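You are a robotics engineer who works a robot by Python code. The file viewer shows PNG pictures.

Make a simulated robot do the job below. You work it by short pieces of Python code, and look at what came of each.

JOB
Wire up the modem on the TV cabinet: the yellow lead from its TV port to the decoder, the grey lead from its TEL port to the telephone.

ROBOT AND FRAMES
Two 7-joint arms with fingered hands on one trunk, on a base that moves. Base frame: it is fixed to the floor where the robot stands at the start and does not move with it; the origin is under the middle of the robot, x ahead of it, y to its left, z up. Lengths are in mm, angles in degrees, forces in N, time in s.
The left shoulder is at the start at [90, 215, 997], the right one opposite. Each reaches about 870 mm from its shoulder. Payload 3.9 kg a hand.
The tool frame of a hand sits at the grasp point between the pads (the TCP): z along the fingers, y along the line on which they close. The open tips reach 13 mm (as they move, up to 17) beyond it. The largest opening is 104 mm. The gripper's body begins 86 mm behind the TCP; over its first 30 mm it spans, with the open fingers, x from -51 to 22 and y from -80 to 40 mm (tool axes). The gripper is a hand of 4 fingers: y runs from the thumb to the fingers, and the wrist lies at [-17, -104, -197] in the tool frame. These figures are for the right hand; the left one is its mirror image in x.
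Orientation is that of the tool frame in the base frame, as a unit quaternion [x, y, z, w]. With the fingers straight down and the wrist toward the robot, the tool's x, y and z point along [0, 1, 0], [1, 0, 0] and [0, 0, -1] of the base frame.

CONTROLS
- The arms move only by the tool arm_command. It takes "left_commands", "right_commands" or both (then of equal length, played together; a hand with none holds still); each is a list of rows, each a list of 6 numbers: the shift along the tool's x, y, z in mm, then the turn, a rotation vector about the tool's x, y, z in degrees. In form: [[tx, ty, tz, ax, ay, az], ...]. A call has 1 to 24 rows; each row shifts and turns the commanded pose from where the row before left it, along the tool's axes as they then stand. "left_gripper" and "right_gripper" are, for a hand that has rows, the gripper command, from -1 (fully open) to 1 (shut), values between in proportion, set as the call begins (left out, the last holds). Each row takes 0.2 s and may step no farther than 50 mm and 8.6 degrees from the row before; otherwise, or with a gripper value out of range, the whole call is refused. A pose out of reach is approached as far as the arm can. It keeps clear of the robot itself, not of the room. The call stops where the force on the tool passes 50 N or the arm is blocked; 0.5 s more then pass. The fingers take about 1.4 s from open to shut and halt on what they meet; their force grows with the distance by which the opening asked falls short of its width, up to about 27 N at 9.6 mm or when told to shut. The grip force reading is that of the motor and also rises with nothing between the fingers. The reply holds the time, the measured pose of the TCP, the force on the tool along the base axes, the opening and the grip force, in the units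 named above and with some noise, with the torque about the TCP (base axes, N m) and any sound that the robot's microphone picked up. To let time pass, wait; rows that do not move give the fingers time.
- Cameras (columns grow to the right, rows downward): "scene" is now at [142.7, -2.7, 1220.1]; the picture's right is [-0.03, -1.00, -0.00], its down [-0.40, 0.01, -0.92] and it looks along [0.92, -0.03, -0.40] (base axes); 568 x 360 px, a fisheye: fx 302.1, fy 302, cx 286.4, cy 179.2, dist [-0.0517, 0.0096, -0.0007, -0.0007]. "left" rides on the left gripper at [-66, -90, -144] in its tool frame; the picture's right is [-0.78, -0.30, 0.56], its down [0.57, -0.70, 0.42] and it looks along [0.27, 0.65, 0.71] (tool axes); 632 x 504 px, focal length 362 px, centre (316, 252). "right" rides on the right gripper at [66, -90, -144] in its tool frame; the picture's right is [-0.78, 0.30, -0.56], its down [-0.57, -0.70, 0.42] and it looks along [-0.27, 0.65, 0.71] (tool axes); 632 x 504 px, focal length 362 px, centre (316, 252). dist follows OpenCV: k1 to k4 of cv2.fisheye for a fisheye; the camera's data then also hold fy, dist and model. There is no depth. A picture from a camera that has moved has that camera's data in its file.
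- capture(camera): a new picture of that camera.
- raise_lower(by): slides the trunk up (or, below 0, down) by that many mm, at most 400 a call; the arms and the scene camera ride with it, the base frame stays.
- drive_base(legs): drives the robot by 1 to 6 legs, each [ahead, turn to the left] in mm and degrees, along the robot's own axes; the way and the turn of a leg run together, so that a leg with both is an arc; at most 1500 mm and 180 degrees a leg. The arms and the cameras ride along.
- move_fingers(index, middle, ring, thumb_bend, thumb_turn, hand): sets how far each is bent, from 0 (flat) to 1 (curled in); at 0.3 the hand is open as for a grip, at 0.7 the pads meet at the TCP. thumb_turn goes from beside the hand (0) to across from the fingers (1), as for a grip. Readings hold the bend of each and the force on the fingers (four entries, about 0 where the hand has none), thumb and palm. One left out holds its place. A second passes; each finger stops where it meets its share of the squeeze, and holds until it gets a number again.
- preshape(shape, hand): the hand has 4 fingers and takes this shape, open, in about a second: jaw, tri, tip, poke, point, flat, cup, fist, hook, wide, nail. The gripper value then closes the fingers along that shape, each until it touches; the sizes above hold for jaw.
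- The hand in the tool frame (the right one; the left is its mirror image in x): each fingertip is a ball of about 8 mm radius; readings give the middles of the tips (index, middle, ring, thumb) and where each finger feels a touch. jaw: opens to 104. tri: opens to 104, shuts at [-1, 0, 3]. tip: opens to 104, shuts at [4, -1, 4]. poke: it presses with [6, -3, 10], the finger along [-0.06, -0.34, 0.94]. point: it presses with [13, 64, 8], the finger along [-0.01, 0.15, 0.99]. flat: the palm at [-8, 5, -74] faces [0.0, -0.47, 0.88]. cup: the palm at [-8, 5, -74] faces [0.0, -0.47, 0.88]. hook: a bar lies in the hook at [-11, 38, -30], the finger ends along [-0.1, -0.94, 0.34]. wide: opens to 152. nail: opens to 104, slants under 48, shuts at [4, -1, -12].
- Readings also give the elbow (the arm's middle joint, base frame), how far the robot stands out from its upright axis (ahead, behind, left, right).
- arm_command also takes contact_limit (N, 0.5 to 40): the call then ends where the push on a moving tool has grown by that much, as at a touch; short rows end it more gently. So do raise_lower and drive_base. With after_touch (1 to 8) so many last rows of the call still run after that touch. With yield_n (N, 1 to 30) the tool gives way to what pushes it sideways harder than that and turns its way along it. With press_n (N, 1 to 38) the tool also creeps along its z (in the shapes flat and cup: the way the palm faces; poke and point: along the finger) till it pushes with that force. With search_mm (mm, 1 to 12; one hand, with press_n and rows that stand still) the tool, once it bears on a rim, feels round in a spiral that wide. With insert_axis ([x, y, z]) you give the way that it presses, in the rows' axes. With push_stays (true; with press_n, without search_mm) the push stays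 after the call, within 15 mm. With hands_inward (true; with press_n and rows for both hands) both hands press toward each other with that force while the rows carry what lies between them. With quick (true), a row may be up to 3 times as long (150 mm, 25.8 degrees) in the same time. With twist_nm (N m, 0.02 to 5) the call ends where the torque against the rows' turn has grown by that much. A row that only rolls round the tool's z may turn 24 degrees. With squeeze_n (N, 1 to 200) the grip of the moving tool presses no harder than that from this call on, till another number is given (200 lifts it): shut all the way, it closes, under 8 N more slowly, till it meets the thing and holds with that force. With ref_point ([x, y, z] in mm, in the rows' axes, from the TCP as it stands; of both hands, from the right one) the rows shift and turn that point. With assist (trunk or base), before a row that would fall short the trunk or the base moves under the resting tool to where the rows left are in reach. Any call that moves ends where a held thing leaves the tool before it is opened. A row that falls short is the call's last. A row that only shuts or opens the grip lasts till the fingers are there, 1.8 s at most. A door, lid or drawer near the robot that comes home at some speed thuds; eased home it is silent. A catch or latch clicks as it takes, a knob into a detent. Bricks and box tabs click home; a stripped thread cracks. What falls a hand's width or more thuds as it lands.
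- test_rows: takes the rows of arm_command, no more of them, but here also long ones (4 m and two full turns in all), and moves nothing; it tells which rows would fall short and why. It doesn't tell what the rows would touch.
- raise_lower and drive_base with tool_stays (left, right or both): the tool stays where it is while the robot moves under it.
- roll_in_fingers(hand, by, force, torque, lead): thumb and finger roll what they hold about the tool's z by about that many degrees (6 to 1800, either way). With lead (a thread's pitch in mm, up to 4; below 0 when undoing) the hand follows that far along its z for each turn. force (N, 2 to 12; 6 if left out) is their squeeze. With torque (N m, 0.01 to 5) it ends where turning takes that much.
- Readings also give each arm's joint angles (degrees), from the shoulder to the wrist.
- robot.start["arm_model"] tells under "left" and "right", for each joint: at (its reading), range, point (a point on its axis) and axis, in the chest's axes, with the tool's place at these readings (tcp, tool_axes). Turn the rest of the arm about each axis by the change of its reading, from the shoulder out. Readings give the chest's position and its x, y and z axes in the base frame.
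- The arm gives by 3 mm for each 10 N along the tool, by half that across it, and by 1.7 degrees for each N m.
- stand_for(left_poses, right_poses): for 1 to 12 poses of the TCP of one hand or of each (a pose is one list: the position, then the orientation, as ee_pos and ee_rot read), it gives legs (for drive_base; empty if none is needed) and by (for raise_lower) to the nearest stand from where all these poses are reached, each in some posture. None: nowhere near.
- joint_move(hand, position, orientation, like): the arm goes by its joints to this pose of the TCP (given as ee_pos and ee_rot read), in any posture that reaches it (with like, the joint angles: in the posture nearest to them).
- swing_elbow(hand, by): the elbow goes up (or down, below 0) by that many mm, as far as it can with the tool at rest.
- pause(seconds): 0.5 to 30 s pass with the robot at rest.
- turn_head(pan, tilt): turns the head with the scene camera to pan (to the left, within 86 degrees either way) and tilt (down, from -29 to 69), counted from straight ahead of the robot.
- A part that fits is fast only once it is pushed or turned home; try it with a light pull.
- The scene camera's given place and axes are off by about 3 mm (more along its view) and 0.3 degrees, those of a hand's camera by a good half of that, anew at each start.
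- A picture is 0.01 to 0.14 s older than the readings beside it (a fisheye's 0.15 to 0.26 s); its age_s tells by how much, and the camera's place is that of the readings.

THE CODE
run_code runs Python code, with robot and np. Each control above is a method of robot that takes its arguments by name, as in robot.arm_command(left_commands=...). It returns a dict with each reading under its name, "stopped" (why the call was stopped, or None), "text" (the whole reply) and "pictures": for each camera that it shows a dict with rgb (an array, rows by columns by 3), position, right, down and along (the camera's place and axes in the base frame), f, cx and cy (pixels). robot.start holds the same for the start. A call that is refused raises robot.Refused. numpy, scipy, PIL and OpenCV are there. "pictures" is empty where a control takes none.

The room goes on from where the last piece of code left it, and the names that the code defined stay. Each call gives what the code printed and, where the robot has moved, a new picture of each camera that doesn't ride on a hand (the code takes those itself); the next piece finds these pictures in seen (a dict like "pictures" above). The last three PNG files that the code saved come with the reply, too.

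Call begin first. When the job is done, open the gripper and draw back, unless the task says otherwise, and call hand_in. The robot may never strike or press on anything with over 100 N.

Request:
begin()

```text
The code runs in /workdir/runs/start0.
clock: 0.0
left_ee_pos: [619.7, 47.7, 1023.7]
left_ee_rot: [0.707, 0.707, 0.0, 0.0]
left_force: [-0.1, 0.8, -0.2]
left_torque: [-0.02, 0.02, 0.0]
left_opening: 103.7
left_grip_force: 0.0
left_shape: jaw
left_bend: [0.3, 0.3, 0.3, 0.3, 0.98]
left_finger forces: [0.1, 0.1, 0.0, 0.1, 0.0, 0.0]
left_fingertips: [[-12.0, 59.0, 3.0], [11.6, 59.7, 4.1], [35.6, 60.0, -0.5], [-0.1, -60.1, 1.0]]
left_joint angles: [104.4, 52.4, -65.1, 75.6, -100.3, 87.0, -134.1]
left_elbow: [331.0, 330.7, 1111.5]
right_ee_pos: [404.0, -388.2, 957.0]
right_ee_rot: [0.707, 0.708, -0.001, 0.0]
right_force: [-0.9, 0.5, 0.4]
right_torque: [-0.02, -0.01, 0.0]
right_opening: 103.5
right_grip_force: 0.0
right_shape: jaw
right_bend: [0.3, 0.3, 0.3, 0.3, 0.98]
right_finger forces: [0.0, 0.0, 0.1, 0.0, 0.1, 0.1]
right_fingertips: [[12.0, 59.4, 2.7], [-10.6, 60.2, 3.6], [-35.0, 58.6, 0.3], [0.3, -60.2, 1.1]]
right_joint angles: [-32.6, 82.1, 65.8, 135.7, 92.3, -85.9, 32.4]
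right_elbow: [17.4, -508.0, 973.6]
trunk travel left (down, up): [-425.0, 515.0]
robot x, y, heading: [-3.7, -1.0, 0.2]
stands out: [697.0, 235.0, 403.0, 579.0]
chest position: [-0.6, 0.1, 972.5]
chest axes: [[1.0, 0.0, -0.0001], [0.0, 1.0, 0.0001], [0.0001, -0.0001, 1.0]]
head pan, tilt: [-1.6, 23.6]
at 0 s; pictures: scene
```

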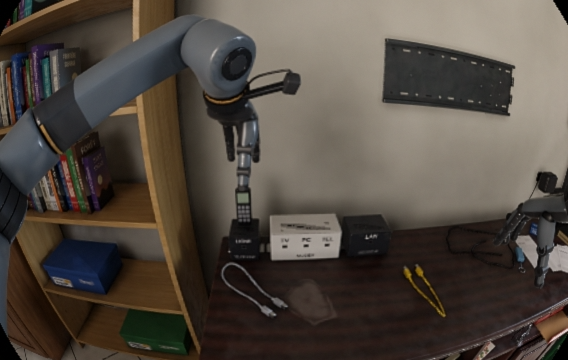

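```python
from PIL import Image
import cv2, json
print(robot.start.keys())
print(robot.start['arm_model'])
def save(p,name,scale=1):
    im=Image.fromarray(p['rgb'])
    if scale!=1: im=im.resize((int(im.width*scale),int(im.height*scale)),Image.LANCZOS)
    im.save(name)
for c in ['scene','left','right']:
    r=robot.capture(camera=c)
    p=r['pictures'][c]
    print({k:v for k,v in p.items() if k!='rgb'})
    save(p,c+'.png',2 if c!='scene' else 3)
```

```text
dict_keys(['stopped', 'text', 'clock', 'left_ee_pos', 'left_ee_rot', 'left_force', 'left_torque', 'left_opening', 'left_grip_force', 'left_shape', 'left_bend', 'left_finger forces', 'left_fingertips', 'left_joint angles', 'left_elbow', 'right_ee_pos', 'right_ee_rot', 'right_force', 'right_torque', 'right_opening', 'right_grip_force', 'right_shape', 'right_bend', 'right_finger forces', 'right_fingertips', 'right_joint angles', 'right_elbow', 'trunk travel left (down, up)', 'robot x, y, heading', 'stands out', 'chest position', 'chest axes', 'head pan, tilt', 'pictures', 'arm_model'])
{'left': {'at': [104.38, 52.41, -65.11, 75.59, -100.25, 87.0, -134.07], 'range': [[-66.0, 170.0], [-23.0, 147.0], [-147.0, 147.0], [2.0, 144.0], [-164.0, 164.0], [-115.0, 115.0], [-172.0, 172.0]], 'point': [[69.9, 153.6, 0.1], [89.8, 215.6, 24.6], [158.4, 258.2, 56.2], [330.5, 331.8, 138.7], [414.4, 274.1, 188.0], [515.0, 65.1, 248.6], [548.1, 65.1, 204.7]], 'axis': [[0.0, -0.9554, -0.2954], [-0.2485, -0.2862, 0.9254], [-0.7913, -0.4911, -0.3643], [0.4606, -0.0868, -0.8834], [-0.5865, 0.7173, -0.3762], [0.5737, 0.6958, 0.4322], [-0.6017, 0.0, 0.7987]], 'slides': [False, False, False, False, False, False, False], 'tcp': [619.4, 48.3, 52.1], 'tool_axes': [[-0.0002, 1.0, -0.0001], [1.0, 0.0002, -0.0001], [-0.0001, -0.0001, -1.0]]}, 'right':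 {'at': [-32.61, 82.06, 65.8, 135.75, 92.28, -85.89, 32.38], 'range': [[-66.0, 170.0], [-23.0, 147.0], [-147.0, 147.0], [2.0, 144.0], [-164.0, 164.0], [-115.0, 115.0], [-172.0, 172.0]], 'point': [[69.9, -153.4, 0.1], [58.8, -222.0, 3.2], [38.9, -306.2, -3.2], [16.2, -509.5, -1.3], [106.3, -476.2, 58.3], [298.5, -404.2, 182.4], [331.6, -404.2, 138.4]], 'axis': [[0.0, -0.9553, 0.2956], [-0.8425, 0.1593, 0.5147], [-0.2288, -0.9706, -0.0741], [-0.5685, 0.0715, 0.8196], [0.7153, 0.535, 0.4496], [0.4286, -0.844, 0.3224], [0.6018, 0.0005, -0.7987]], 'slides': [False, False, False, False, False, False, False], 'tcp': [402.9, -387.3, -14.2], 'tool_axes': [[-0.001, 1.0, -0.0001], [1.0, 0.001, -0.0001], [-0.0001, -0.0001, -1.0]]}}
{'position': array([ 142.7,   -2.7, 1220.1]), 'right': array([-2.740e-02, -9.996e-01, -1.000e-04]), 'down': array([-0.4005,  0.0111, -0.9162]), 'along': array([ 0.9159, -0.0251, -0.4006]), 'f': 302.1, 'cx': 286.4, 'cy': 179.2, 'fy': 302.0, 'dist': array([-0.0517,  0.0096, -0.0007, -0.0007]), 'model': 'fisheye', 'age_s': 0.197}
{'position': array([ 528.6,  -18. , 1166.5]), 'right': array([-0.296 , -0.7759, -0.5571]), 'down': array([-0.7009,  0.5726, -0.4252]), 'along': array([ 0.649 ,  0.2646, -0.7133]), 'f': 362.1, 'cx': 316.0, 'cy': 252.0, 'age_s': 0.089}
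{'position': array([ 311.8, -322.9, 1101.4]), 'right': array([ 0.2951, -0.7764,  0.5569]), 'down': array([-0.701, -0.572, -0.426]), 'along': array([ 0.6493, -0.2646, -0.7129]), 'f': 362.1, 'cx': 316.0, 'cy': 252.0, 'age_s': 0.095}
at 0 s; pictures: scene.png, left.png, right.png
```

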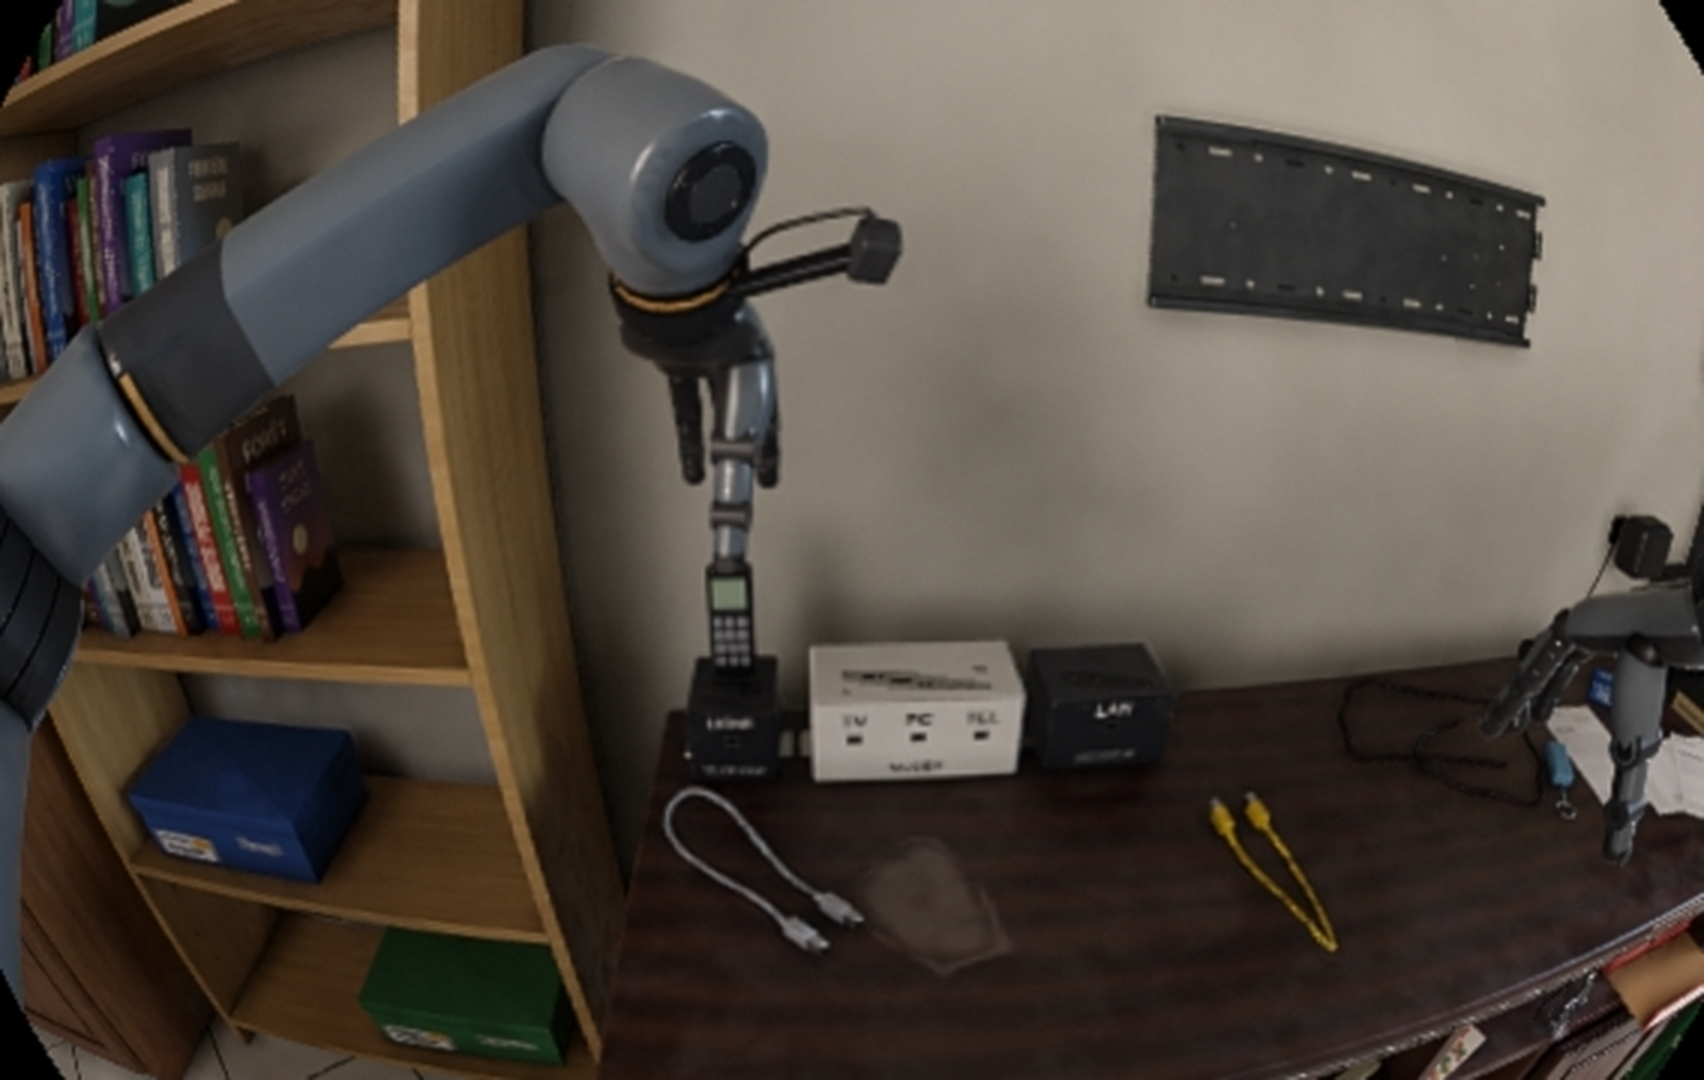

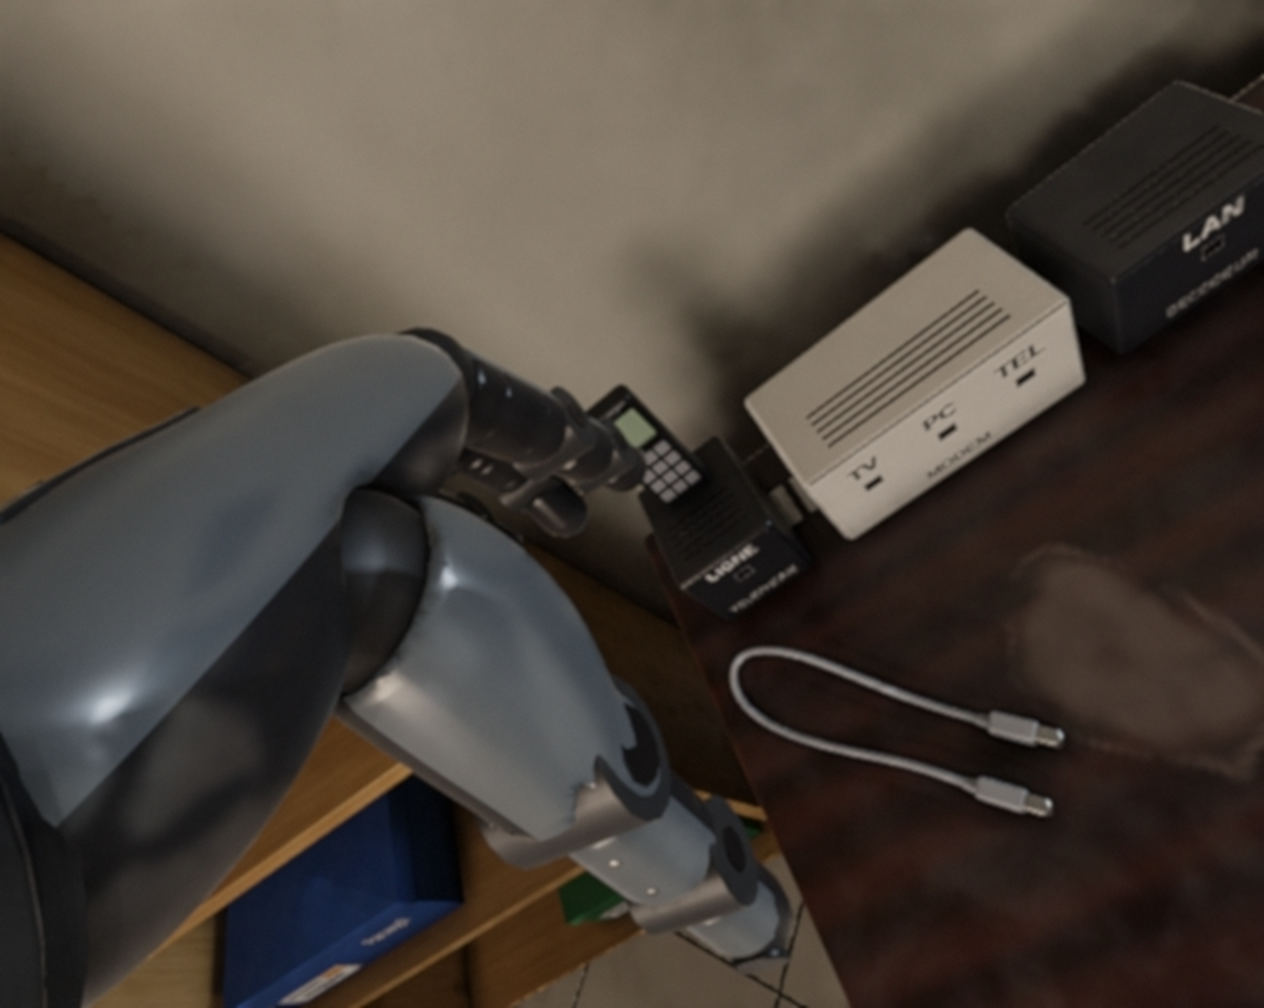

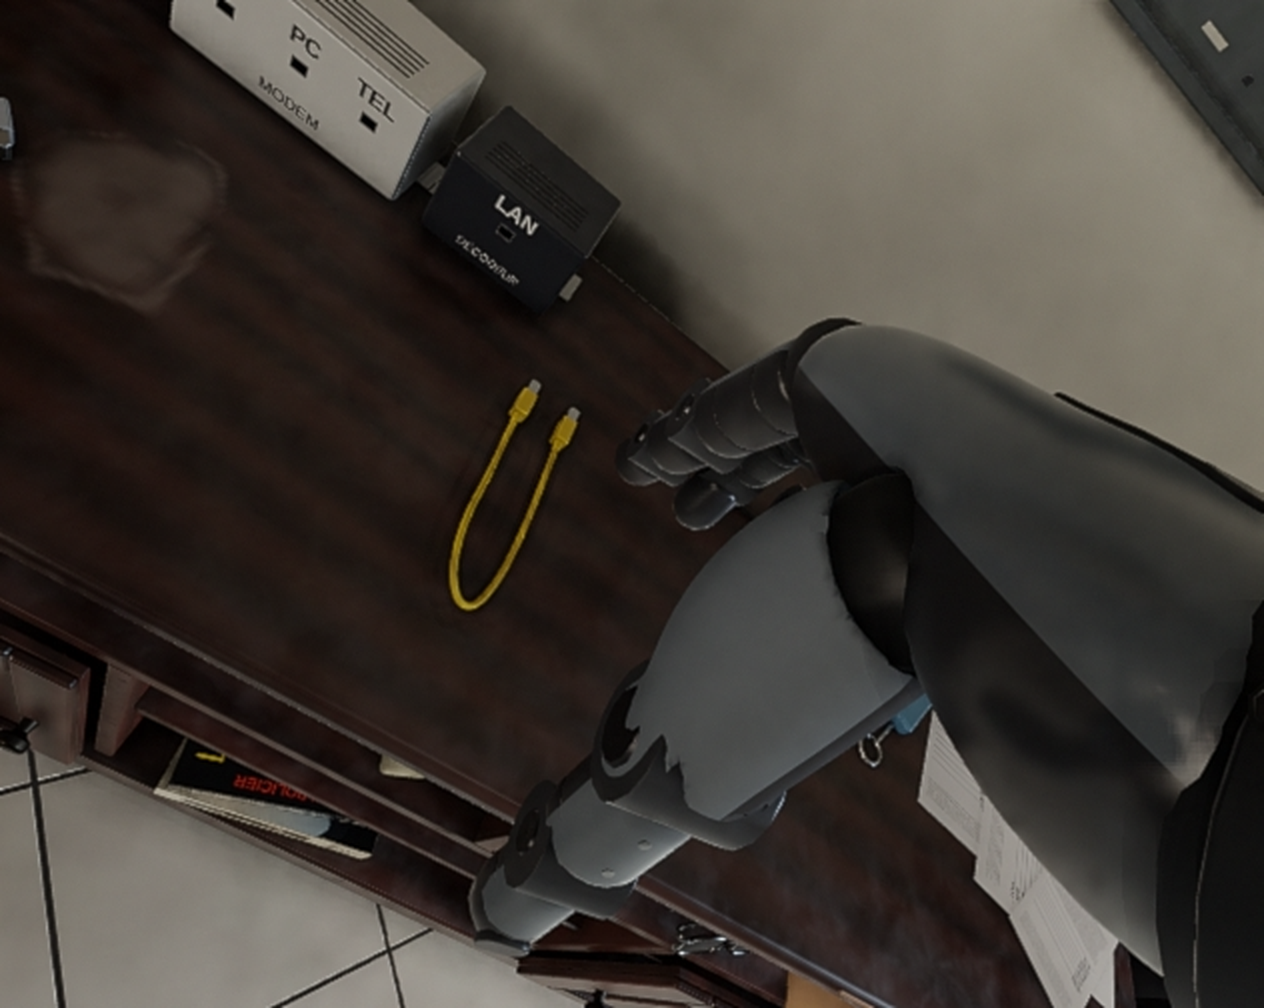

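```python
from scipy.spatial.transform import Rotation as Rot
np.set_printoptions(precision=1,suppress=True)
P0={c:robot.capture(camera=c)['pictures'][c] for c in ['scene','left','right']}
def ray(p,u,v):
    if p.get('model')=='fisheye':
        K=np.array([[p['f'],0,p['cx']],[0,p['fy'],p['cy']],[0,0,1.]])
        x,y=cv2.fisheye.undistortPoints(np.array([[[u,v]]],float),K,np.array(p['dist'],float).reshape(4,1))[0,0]
    else:
        x=(u-p['cx'])/p['f']; y=(v-p['cy'])/p['f']
    d=x*np.array(p['right'])+y*np.array(p['down'])+np.array(p['along'])
    return np.array(p['position'],float),d/np.linalg.norm(d)
def proj(p,X):
    X=np.array(X,float)-p['position']
    c=np.array([X@p['right'],X@p['down'],X@p['along']])
    if p.get('model')=='fisheye':
        r=np.hypot(c[0],c[1]); th=np.arctan2(r,c[2]); k=p['dist']
        td=th*(1+k[0]*th**2+k[1]*th**4+k[2]*th**6+k[3]*th**8)
        return np.array([p['cx']+p['f']*td*c[0]/r,p['cy']+p['fy']*td*c[1]/r])
    return np.array([p['cx']+p['f']*c[0]/c[2],p['cy']+p['f']*c[1]/c[2]])
def tri(obs):
    A=np.zeros((3,3));b=np.zeros(3);rs=[]
    for p,u,v in obs:
        o,d=ray(p,u,v);M=np.eye(3)-np.outer(d,d);A+=M;b+=M@o;rs.append((o,M))
    X=np.linalg.solve(A,b)
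    return X,np.array([np.linalg.norm(M@(X-o)) for o,M in rs])
def onz(p,u,v,z):
    o,d=ray(p,u,v);return o+d*(z-o[2])/d[2]
def S(c,u,v):
    s=3 if c=='scene' else 2
    return (P0[c],(u+.5)/s-.5,(v+.5)/s-.5)
F={'TV':[S('left',874,484),S('right',226,8),S('scene',854,739)],
'PC':[S('left',948,432),S('right',300,66),S('scene',918,737)],
'TEL':[S('left',1026,377),S('right',369,122),S('scene',981,735)],
'LAN':[S('left',1212,248),S('right',506,233),S('scene',1113,725)],
'LIGNE':[S('left',744,573),S('scene',732,741)],
'modem_bl':[S('left',850,540),S('scene',815,782)],
'modem_br':[S('left',1084,382),S('right',392,198),S('scene',1018,772)],
'modem_tr':[S('left',1068,299),S('right',430,113),S('scene',1024,692)],
'modem_tr_back':[S('left',970,228),S('right',485,70),S('scene',1005,642)],
'g1':[S('left',1012,728),S('scene',833,907)],
'g2':[S('left',1000,793),S('scene',799,931)],
'y1':[S('right',524,403),S('scene',1222,820)],
'y2':[S('right',565,430),S('scene',1258,815)],
'yb':[S('right',468,606),S('scene',1331,946)],
}
for k,o in F.items(): print(k,*tri(o))
```

```text
TV [824.1 -20.8 713.4] [4.4 3.2 6.9]
PC [824.7 -80.6 714.4] [4.1 3.1 6.5]
TEL [ 825.9 -140.1  713.9] [3.5 2.9 6. ]
LAN [ 827.5 -269.3  714.9] [2.7 3.6 5.7]
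LIGNE [812.7  92.  724.2] [4.9 4.9]
modem_bl [816.6  18.2 673.2] [3.6 3.6]
modem_br [ 826.  -178.   667.2] [2.5 2.4 3.8]
modem_tr [ 827.8 -177.7  757.3] [3.4 4.5 7.5]
modem_tr_back [ 927.2 -176.4  755.6] [3.6 3.  6.2]
g1 [648.7   1.2 675.4] [4.2 4.2]
g2 [621.2  27.9 675.9] [4.2 4.2]
y1 [ 733.7 -363.2  663.1] [2.4 2.4]
y2 [ 736.1 -404.1  662.6] [1.5 1.5]
yb [ 548.5 -403.1  668.7] [3.5 3.5]
at 0 s; pictures: none, as the robot has not moved
```

```python
print(onz(*S('right',0,535),663),onz(*S('right',540,800),663),onz(*S('left',660,560),663),onz(*S('left',840,990),663))
last={'r':robot.start}
def upd(r):
    if 'left_ee_pos' in r: last['r']=r
    return r
def pose(h):
    r=last['r'];return np.array(r[h+'_ee_pos'],float),Rot.from_quat(r[h+'_ee_rot'])
for sh in ['tip','nail','tri','jaw']:
    r=upd(robot.preshape(shape=sh,hand='right'))
    print(sh,r['right_fingertips'],r['right_bend'],r['right_opening'])
r=upd(robot.turn_head(pan=-10,tilt=55))
print(r['text'])
c=robot.capture(camera='scene');print(c.keys());print(c['text'])
save(c['pictures']['scene'],'scene.png',2)
```

```text
[ 442.2 -182.7  663. ] [ 460.8 -505.4  663. ] [912.  165.2 663. ] [569.6 167.3 663. ]
tip [[12.4, 58.5, 3.3], [-11.7, -2.9, -41.2], [-30.4, -6.3, -51.0], [0.3, -60.2, 1.1]] [0.32, 0.9, 0.93, 0.3, 0.98] 98.3
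nail [[12.4, 58.5, 3.3], [-11.5, -3.1, -46.1], [-29.5, -7.7, -52.8], [0.3, -60.2, 1.1]] [0.32, 0.93, 0.95, 0.3, 0.98] 98.1
tri [[11.6, 59.3, 2.0], [-11.3, 54.9, 4.0], [-29.5, -7.7, -52.8], [0.3, -60.2, 1.1]] [0.3, 0.33, 0.95, 0.3, 0.98] 102.4
jaw [[11.6, 59.3, 2.0], [-11.2, 59.9, 4.3], [-33.9, 49.3, 3.1], [0.3, -60.2, 1.1]] [0.3, 0.3, 0.37, 0.3, 0.98] 104.1
clock: 5.0
left_ee_pos: [619.7, 47.6, 1023.7]
left_ee_rot: [0.707, 0.707, 0.0, 0.0]
left_force: [0.5, 0.0, 0.7]
left_torque: [-0.03, 0.04, -0.05]
left_opening: 103.7
left_grip_force: 0.1
left_shape: jaw
left_bend: [0.3, 0.3, 0.3, 0.3, 0.98]
left_finger forces: [0.0, 0.0, 0.1, 0.0, 0.0, 0.1]
left_fingertips: [[-12.0, 59.0, 3.0], [11.6, 59.7, 4.1], [35.6, 60.0, -0.5], [-0.1, -60.1, 1.0]]
left_joint angles: [104.4, 52.4, -65.1, 75.6, -100.3, 87.0, -134.1]
left_elbow: [331.0, 330.7, 1111.5]
right_ee_pos: [404.0, -388.3, 957.0]
right_ee_rot: [0.707, 0.708, -0.001, 0.0]
right_force: [-0.8, 0.1, -0.5]
right_torque: [-0.06, 0.01, -0.02]
right_opening: 104.0
right_grip_force: 0.0
right_shape: jaw
right_bend: [0.3, 0.3, 0.3, 0.29, 0.98]
right_finger forces: [0.0, 0.0, 0.1, 0.1, 0.0, 0.0]
right_fingertips: [[11.6, 59.3, 2.0], [-11.2, 59.9, 4.3], [-34.0, 59.7, 0.2], [0.3, -60.2, 1.1]]
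right_joint angles: [-32.6, 82.1, 65.8, 135.7, 92.3, -85.9, 32.4]
right_elbow: [17.4, -508.0, 973.6]
trunk travel left (down, up): [-425.0, 515.0]
robot x, y, heading: [-3.7, -1.0, 0.2]
stands out: [697.0, 235.0, 403.0, 579.0]
chest position: [-0.6, 0.1, 972.5]
chest axes: [[1.0, 0.0, -0.0001], [0.0, 1.0, 0.0001], [0.0001, -0.0001, 1.0]]
head pan, tilt: [-10.1, 55.1]
dict_keys(['stopped', 'text', 'taken', 'pictures'])
taken
at 5 s; pictures: scene, scene.png
```

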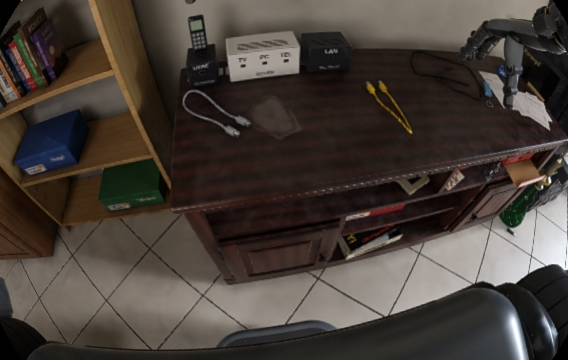

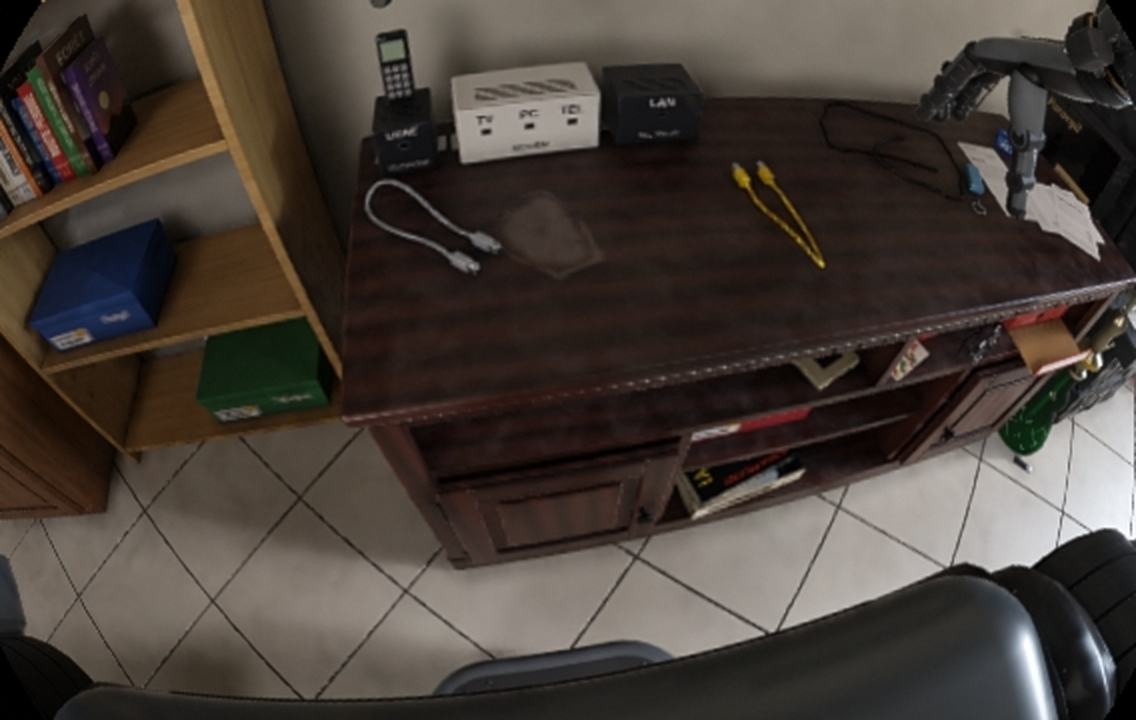

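```python
ps=c['pictures']['scene']
print('base front',onz(ps,290,322,150),onz(ps,290,322,300))
def mkrows(p0,R0,p1,R1,step=30,astep=6,n=None):
    dp=np.array(p1,float)-p0; rv=(R0.inv()*R1).as_rotvec()
    if n is None: n=max(1,int(np.ceil(np.linalg.norm(dp)/step)),int(np.ceil(np.degrees(np.linalg.norm(rv))/astep)))
    rows=[];R=R0
    for i in range(n):
        rows.append(list(map(float,list(R.inv().apply(dp/n))+list(np.degrees(rv/n)))))
        R=R*Rot.from_rotvec(rv/n)
    return rows
def brief(r,h):
    print(h,'t',r['clock'],'pos',r[h+'_ee_pos'],'F',r[h+'_force'],'T',r[h+'_torque'],'open',r[h+'_opening'],'ff',r[h+'_finger forces'],'stop',r['stopped'])
def goto(h,p1,R1=None,step=30,astep=6,quiet=False,**kw):
    p0,R0=pose(h)
    if R1 is None: R1=R0
    rows=mkrows(p0,R0,p1,R1,step,astep)
    for i in range(0,len(rows),24):
        r=upd(robot.arm_command(**{h+'_commands':rows[i:i+24]},**kw))
        if r['stopped']: break
    if not quiet:
        brief(r,h); p,R=pose(h); print('  err',p-p1,round(np.degrees((R.inv()*R1).magnitude()),2),'q',r[h+'_joint angles'])
        ex=[l for l in r['text'].split('\n') if not any(l.startswith(k) for k in ['left_','right_','clock','trunk','robot x','stands','chest','head'])]
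        if ex: print('  ',ex)
    return r
def test(h,p1,R1,n=12):
    p0,R0=pose(h)
    r=robot.test_rows(**{h+'_commands':mkrows(p0,R0,p1,R1,n=n)})
    return r['text']
def Rg(h,yaw,pitch,roll=0):
    # plug axis = base x turned by yaw; index side faces along the plug; fingers pitched forward by pitch
    t=np.radians(pitch); z=np.array([np.sin(t),0,-np.cos(t)])
    y=np.array([0,-1.,0]) if h=='right' else np.array([0,1.,0])
    R=Rot.from_matrix(np.c_[np.cross(y,z),y,z])
    return Rot.from_euler('z',yaw,degrees=True)*Rot.from_euler('x',roll,degrees=True)*R
def PL(p,R): return list(map(float,list(p)+list(R.as_quat())))
for pitch in [0,20,35,50]:
  for h,pts in [('right',[(790,-21,714),(790,-269,714),(790,-140,714),(790,92,714)]),('left',[(790,-21,714),(790,-269,714),(790,-140,714),(790,92,714)])]:
    out=[]
    for p in pts:
        r=robot.stand_for(**{h+'_poses':[PL(p,Rg(h,0,pitch))]})
        out.append((r.get('legs'),r.get('by')))
    print(pitch,h,out)
print(r['text'])
```

```text
base front [251.7 -48.2 150. ] [232.5 -43.  300. ]
0 right [([[75.0, 0.0], [0.0, 60.0]], 0.0), ([[75.0, 0.0], [0.0, 60.0]], 0.0), ([[75.0, 0.0], [0.0, 60.0]], 0.0), ([[0.0, 63.4], [503.1, 0.0], [0.0, -63.4]], 0.0)]
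0 left [([[75.0, 0.0], [0.0, -60.0]], 0.0), ([[0.0, -71.6], [474.3, 0.0], [0.0, 56.6]], 0.0), ([[0.0, -45.0], [106.1, 0.0], [0.0, -15.0]], 0.0), ([[0.0, -45.0], [106.1, 0.0], [0.0, 15.0]], -100.0)]
20 right [([[0.0, 56.3], [270.4, 0.0], [0.0, -56.3]], 0.0), ([[150.0, 0.0]], 0.0), ([[0.0, 26.6], [167.7, 0.0], [0.0, -26.6]], 0.0), ([[0.0, 63.4], [335.4, 0.0], [0.0, -63.4]], 0.0)]
20 left [([[0.0, -45.0], [212.1, 0.0], [0.0, 45.0]], 0.0), ([[0.0, -68.2], [403.9, 0.0], [0.0, 68.2]], -100.0), ([[0.0, -63.4], [335.4, 0.0], [0.0, 63.4]], 0.0), ([[0.0, -26.6], [167.7, 0.0], [0.0, 26.6]], 0.0)]
35 right [([[0.0, 45.0], [212.1, 0.0], [0.0, -45.0]], 0.0), ([[150.0, 0.0]], 0.0), ([[150.0, 0.0]], 0.0), ([[0.0, 56.3], [270.4, 0.0], [0.0, -56.3]], 0.0)]
35 left [([[0.0, -26.6], [167.7, 0.0], [0.0, 26.6]], 0.0), ([[0.0, -63.4], [335.4, 0.0], [0.0, 63.4]], -100.0), ([[0.0, -56.3], [270.4, 0.0], [0.0, 56.3]], 0.0), ([[150.0, 0.0]], 0.0)]
50 right [([[0.0, 26.6], [167.7, 0.0], [0.0, -26.6]], 0.0), ([[75.0, 0.0]], 0.0), ([[150.0, 0.0]], 0.0), ([[0.0, 45.0], [212.1, 0.0], [0.0, -45.0]], 0.0)]
50 left [([[0.0, -26.6], [167.7, 0.0], [0.0, 26.6]], 0.0), ([[0.0, -63.4], [335.4, 0.0], [0.0, 63.4]], 0.0), ([[0.0, -45.0], [212.1, 0.0], [0.0, 45.0]], -100.0), ([[0.0, -45.0], [106.1, 0.0], [0.0, 45.0]], 0.0)]
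legs: [[0.0, -45.0], [106.1, 0.0], [0.0, 45.0]]
by: 0.0
at 5 s; pictures: scene
```

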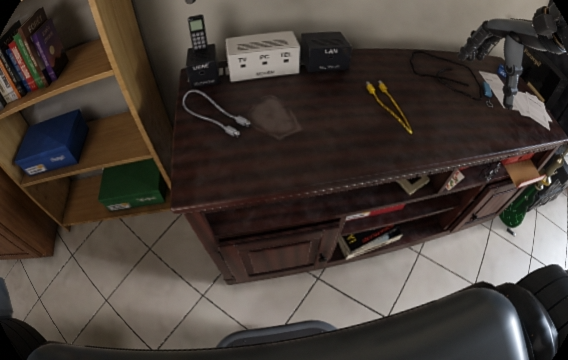

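```python
from scipy.optimize import least_squares
AM=robot.start['arm_model']
def fk(h,q,full=False):
    m=AM[h];R=np.eye(3);t=np.zeros(3);pts=[]
    for i in range(7):
        a=np.array(m['axis'][i]);a=a/np.linalg.norm(a);p=np.array(m['point'][i])
        pts.append(R@p+t)
        Ri=Rot.from_rotvec(a*np.radians(q[i]-m['at'][i])).as_matrix()
        t=t+R@(p-Ri@p);R=R@Ri
    P=R@np.array(m['tcp'])+t;Q=R@np.array(m['tool_axes']).T
    return (P,Q,pts) if full else (P,Q)
def chest(r=None):
    r=r or last['r'];return np.array(r['chest position'],float),np.array(r['chest axes'],float).T
rng=np.random.default_rng(0)
def ik(h,p,R,cp,yaw=0,q0=None,tries=6):
    C=Rot.from_euler('z',yaw,degrees=True)
    pl=C.inv().apply(np.array(p,float)-cp);Rl=(C.inv()*R).as_matrix()
    lo,hi=np.array(AM[h]['range']).T
    mid=(lo+hi)/2;hw=(hi-lo)/2
    def f(q):
        P,Q=fk(h,q)
        return np.r_[P-pl,Rot.from_matrix(Q.T@Rl).as_rotvec()*200,0.6*((q-mid)/hw)**3]
    sols=[]
    for k in range(tries):
        s=np.clip(q0,lo+1,hi-1) if (k==0 and q0 is not None) else mid+hw*rng.uniform(-.7,.7,7)
        o=least_squares(f,s,bounds=(lo,hi),max_nfev=60)
        e=np.linalg.norm(o.fun[:6]);mg=np.min(np.minimum(o.x-lo,hi-o.x))
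        sols.append((e>1.5,-mg if e<=1.5 else e,e,o.x))
    sols.sort(key=lambda s:s[:2]);return sols[0][2],sols[0][3]
import time
t0=time.time()
print(fk('right',AM['right']['at']))
for h in ['right','left']:
  for pitch in [20,45]:
    for y in [92,-21,-140,-269]:
        e,q=ik(h,(800,y,714),Rg(h,0,pitch),np.array([140,0,900.]),tries=3)
        print(h,pitch,y,round(e,1),q)
print(time.time()-t0)
```

```text
(array([ 402.9, -387.3,  -14.2]), array([[-0.,  1., -0.],
       [ 1.,  0., -0.],
       [-0., -0., -1.]]))
right 20 92 0.0 [ 86.9 -21.5  14.1  26.5 134.9 107.6 -59.5]
right 20 -21 0.0 [102.3  21.9 -99.5  75.5  81.3 -99.  167.6]
right 20 -140 0.0 [ 104.4   39.3 -104.    70.5 -100.8   90.8  -33.8]
right 20 -269 0.0 [  41.9   -7.9   18.7   98.   127.5  103.9 -112.2]
right 45 92 0.0 [  64.6  -14.9  -47.8   49.1  -13.7 -109.3  156.1]
right 45 -21 0.0 [ 112.7   21.7 -117.4   92.3   73.9  -87.1 -161.3]
right 45 -140 0.0 [ 29.8  -7.2  -7.6 104.5 130.3  97.5 -79.3]
right 45 -269 0.0 [ 26.2   8.8 -14.   98.3 -34.4 -93.7 115.3]
left 20 92 0.0 [  51.6  -11.6  -13.    66.8  -36.7 -114.8  111.4]
left 20 -21 0.0 [ 106.4    9.3 -104.2   40.3  -93.4   95.8  -36. ]
left 20 -140 18.2 [ 104.2  -19.1 -105.    20.8   89.3  -96.7  152.7]
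left 20 -269 81.7 [107.3 -23.  -99.9  24.6  85.8 -88.  159.8]
left 45 92 0.0 [ 102.2   35.5 -100.7   82.6 -121.2   92.2   -4.5]
left 45 -21 0.0 [ 109.1   13.3 -107.1   61.7 -108.1   90.4   -4.8]
left 45 -140 0.0 [  82.3  -17.9  -68.5   34.2   20.  -104.7  168.2]
left 45 -269 62.5 [ 98.3 -23.  -91.6  29.8  54.5 -89.7 172. ]
8.439581632614136
at 5 s; pictures: none, as the robot has not moved
```

```python
print('shelf foot',onz(ps,135/2,458/2,0))
print('cab foot',onz(ps,455/2,570/2,0),onz(ps,900/2,465/2,0))
print('cab top corner',onz(ps,343/2,420/2,663),onz(ps,1130/2,282/2,663))
# shelf front edge: two fisheye views have nearly the same place, use left cam too
print('shelf corner', tri([S('scene',545,940),S('left',765,812)]))
print('shelf board', onz(*S('scene',468,672),800),onz(*S('scene',468,672),850))
for pix in [(408,10),(412,330),(468,672),(545,940)]:
    o,d=ray(*S('scene',*pix)); print(pix,d*1000,[ (o+d*(x-o[0])/d[0]) for x in (600,650)])
print('handset top',tri([S('scene',729,568),S('left',608,400)]))
```

```text
shelf foot [ 813.3 1046.5    0. ]
cab foot [459.3 166.9   0. ] [ 485.8 -869.3    0. ]
cab top corner [437.6 169.  663. ] [  460.8 -1137.    663. ]
shelf corner (array([718.8, 258.9, 525.3]), array([39.2, 39.2]))
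shelf board [806.1 341.  800. ] [727.1 300.1 850. ]
(408, 10) [873.3 438.1 213.1] [array([ 600. ,  226.7, 1331.7]), array([ 650. ,  251.8, 1343.9])]
(412, 330) [ 881.   452.8 -137.3] [array([ 600. ,  232.3, 1148.8]), array([ 650.,  258., 1141.])]
(468, 672) [ 774.   401.  -490.1] [array([600. , 234.2, 930.5]), array([650. , 260.1, 898.8])]
(545, 940) [ 608.5  317.9 -727.1] [array([600. , 236.2, 673.7]), array([650. , 262.4, 613.9])]
handset top (array([907.2,  92.6, 854.2]), array([7.5, 7.5]))
at 5 s; pictures: none, as the robot has not moved
```

```python
Rdown=Rot.from_matrix(np.array([[0,1,0],[1,0,0],[0,0,-1.]]).T)
shots=[]
def shot(cam,name=None,scale=2,crop=None):
    p=robot.capture(camera=cam)['pictures'][cam]
    p=dict(p);p['cam']=cam
    if cam!='scene': p['tool']=pose(cam)
    p['id']=len(shots);shots.append(p)
    if name:
        if crop is None: save(p,name,scale)
        else: zoom(p,*crop,name=name)
    print('shot',p['id'],cam,p['position'])
    return p
def zoom(p,u,v,w=60,name='z.png',s=None,gain=1.0,gamma=1.0,marks=None,ret=False,h=None):
    from PIL import ImageDraw
    h=h or w
    u=int(round(u));v=int(round(v));s=s or max(1,int(480/w))
    a=np.clip(255*(p['rgb']/255.*gain)**gamma,0,255).astype(np.uint8)
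    im=Image.fromarray(a).crop((u-w,v-h,u+w,v+h)).resize((2*w*s,2*h*s),Image.BICUBIC)
    d=ImageDraw.Draw(im)
    st=10 if w<=70 else 20
    for x in range((u-w)//st*st+st,u+w,st):
        X=(x-(u-w)+.5)*s;d.line([(X,0),(X,8)],fill=(0,255,255));d.text((X+2,8),str(x),fill=(0,255,255))
    for y in range((v-h)//st*st+st,v+h,st):
        Y=(y-(v-h)+.5)*s;d.line([(0,Y),(8,Y)],fill=(0,255,255));d.text((10,Y-5),str(y),fill=(0,255,255))
    for m in (marks or []):
        X=(m[0]-(u-w)+.5)*s;Y=(m[1]-(v-h)+.5)*s
        d.ellipse([X-2,Y-2,X+2,Y+2],fill=(255,0,0))
    if ret: return im
    im.save(name)
print(test('left',(590,80,760),Rdown))
print(test('right',(660,-440,760),Rdown))
```

```text
every row is in reach
left fingertips at the last pose, as now bent (base frame): [[648.0, 69.0, 757.0], [649.0, 92.0, 756.0], [649.0, 116.0, 760.0], [529.0, 81.0, 759.0]]
every row is in reach
right fingertips at the last pose, as now bent (base frame): [[718.0, -427.0, 758.0], [719.0, -450.0, 757.0], [719.0, -474.0, 760.0], [599.0, -439.0, 760.0]]
at 5 s; pictures: scene
```

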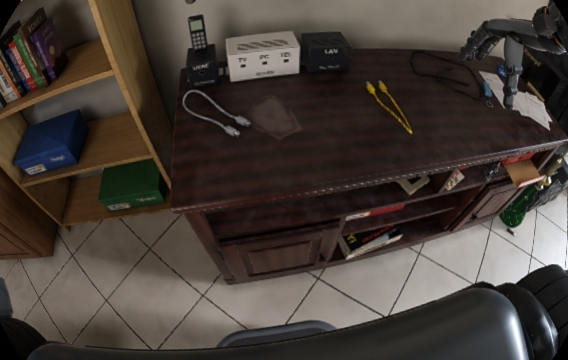

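```python
goto('left',(590,80,760),Rdown)
goto('right',(660,-440,760),Rdown)
a=shot('left','left.png');b=shot('right','right.png')
```

```text
left t 7.1 pos [589.1, 81.0, 759.7] F [0.0, 0.4, -0.4] T [0.03, -0.03, 0.02] open 103.7 ff [0.0, 0.0, 0.2, 0.0, 0.0, 0.1] stop None
  err [-0.9  1.  -0.3] 0.0 q [81.5, 60.0, -75.2, 100.8, -118.5, 67.2, -114.6]
   ["left joints allow a turn about the tool's z of: [30.0, -320.0]"]
right t 9.8 pos [658.7, -439.1, 762.9] F [0.2, -0.1, -0.3] T [-0.02, 0.03, 0.02] open 103.7 ff [0.1, 0.0, 0.0, 0.1, 0.0, 0.0] stop None
  err [-1.3  0.9  2.9] 0.3 q [-67.1, 144.3, 41.3, 79.6, 119.7, -24.3, 14.9]
   ["right joints allow a turn about the tool's z of: [0.0, 0.0]"]
shot 0 left [499.7  15.4 902.1]
shot 1 right [ 567.4 -373.7  906.4]
at 10 s; pictures: scene, left.png, right.png
```

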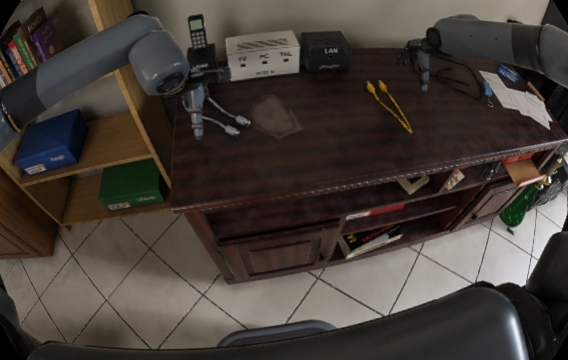

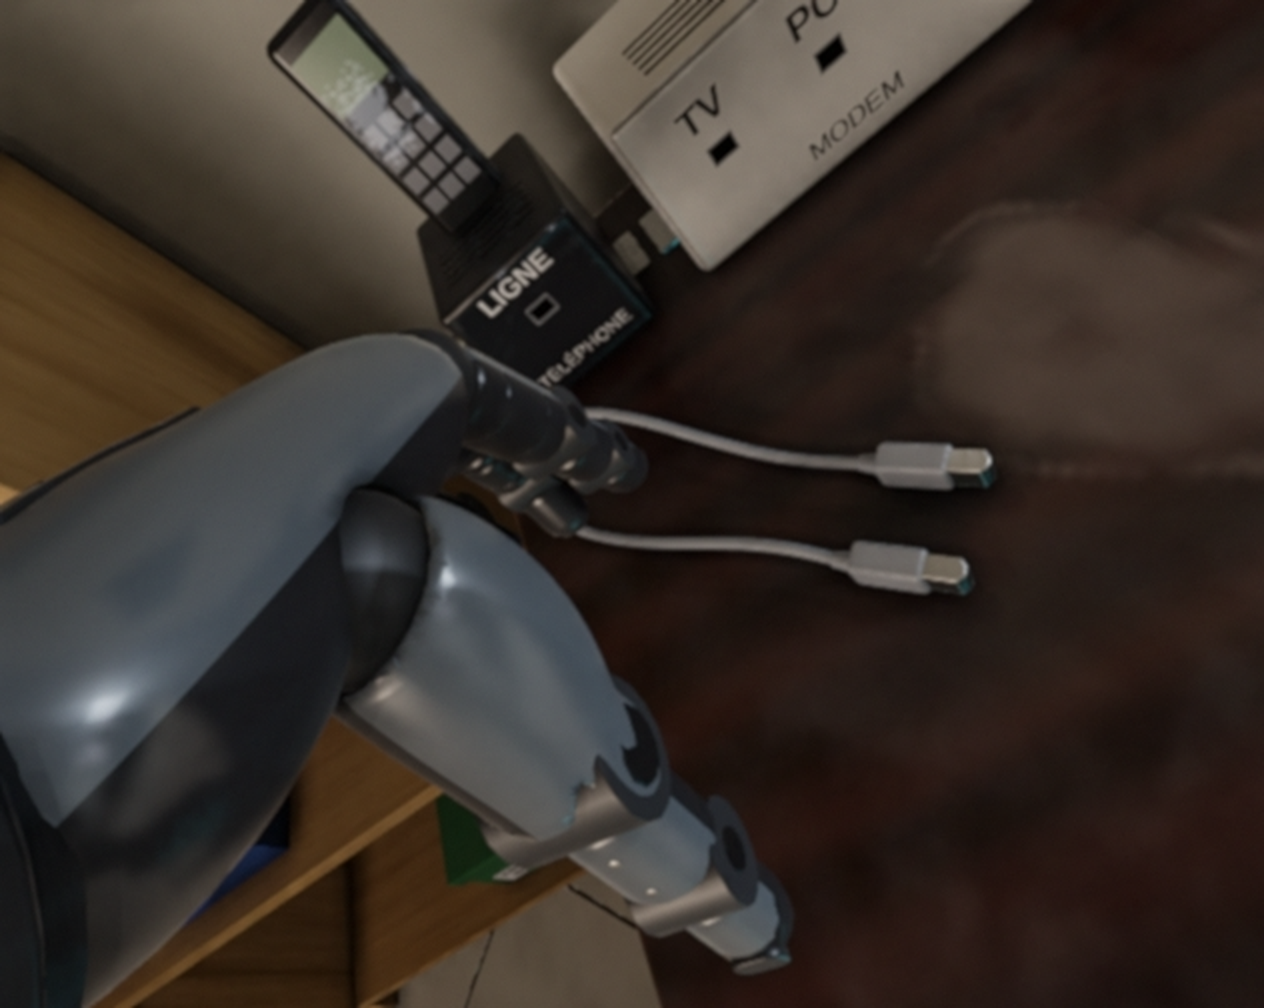

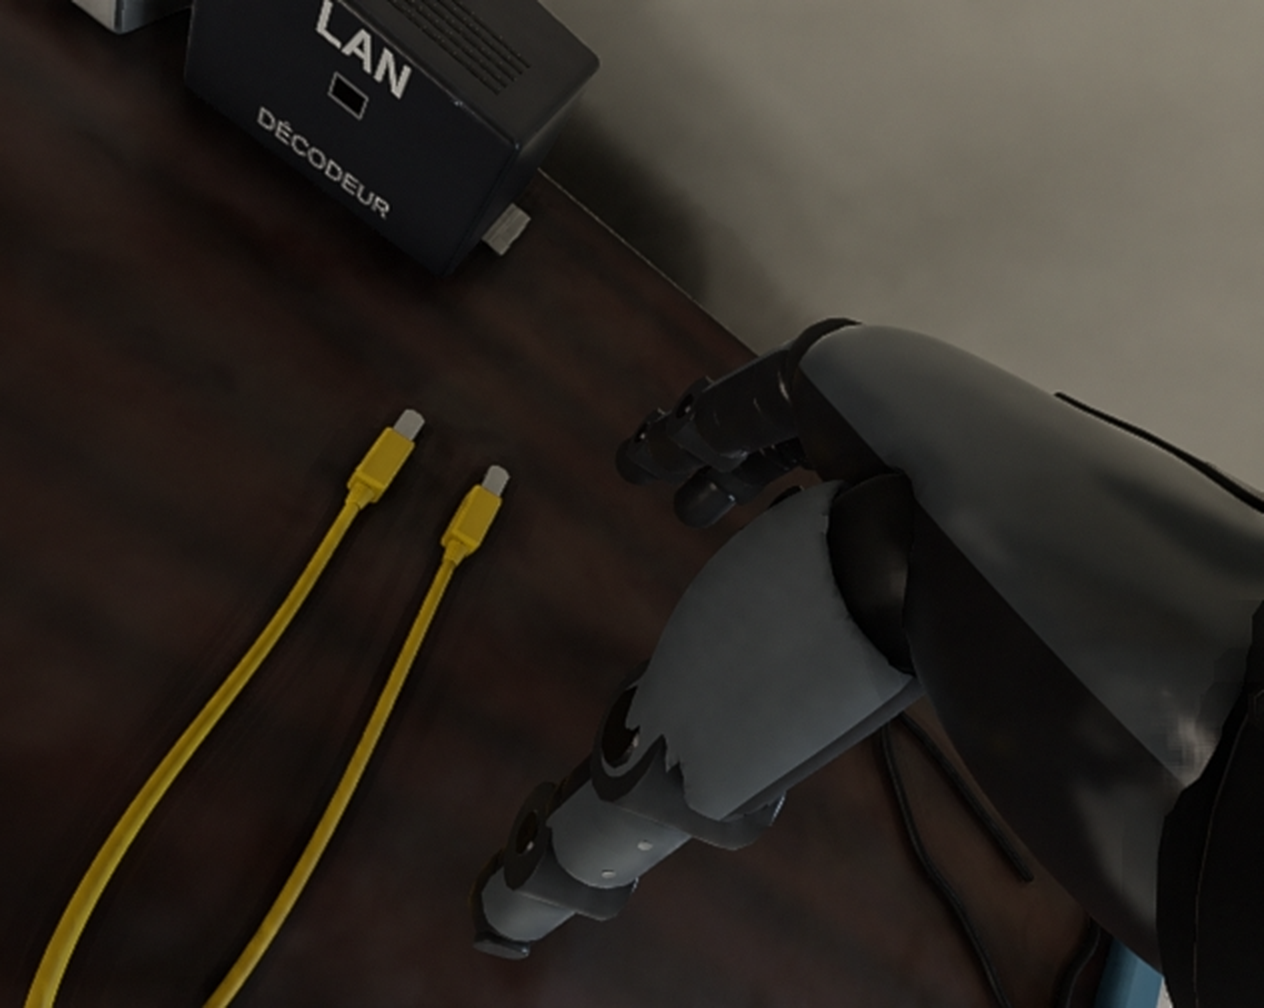

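```python
zoom(a,465,260,60,'z1.png');zoom(b,215,245,60,'z2.png',gain=1.5);zoom(a,320,115,70,'z3.png',gain=1.3)
```

```text
at 10 s; pictures: z1.png, z2.png, z3.png
```

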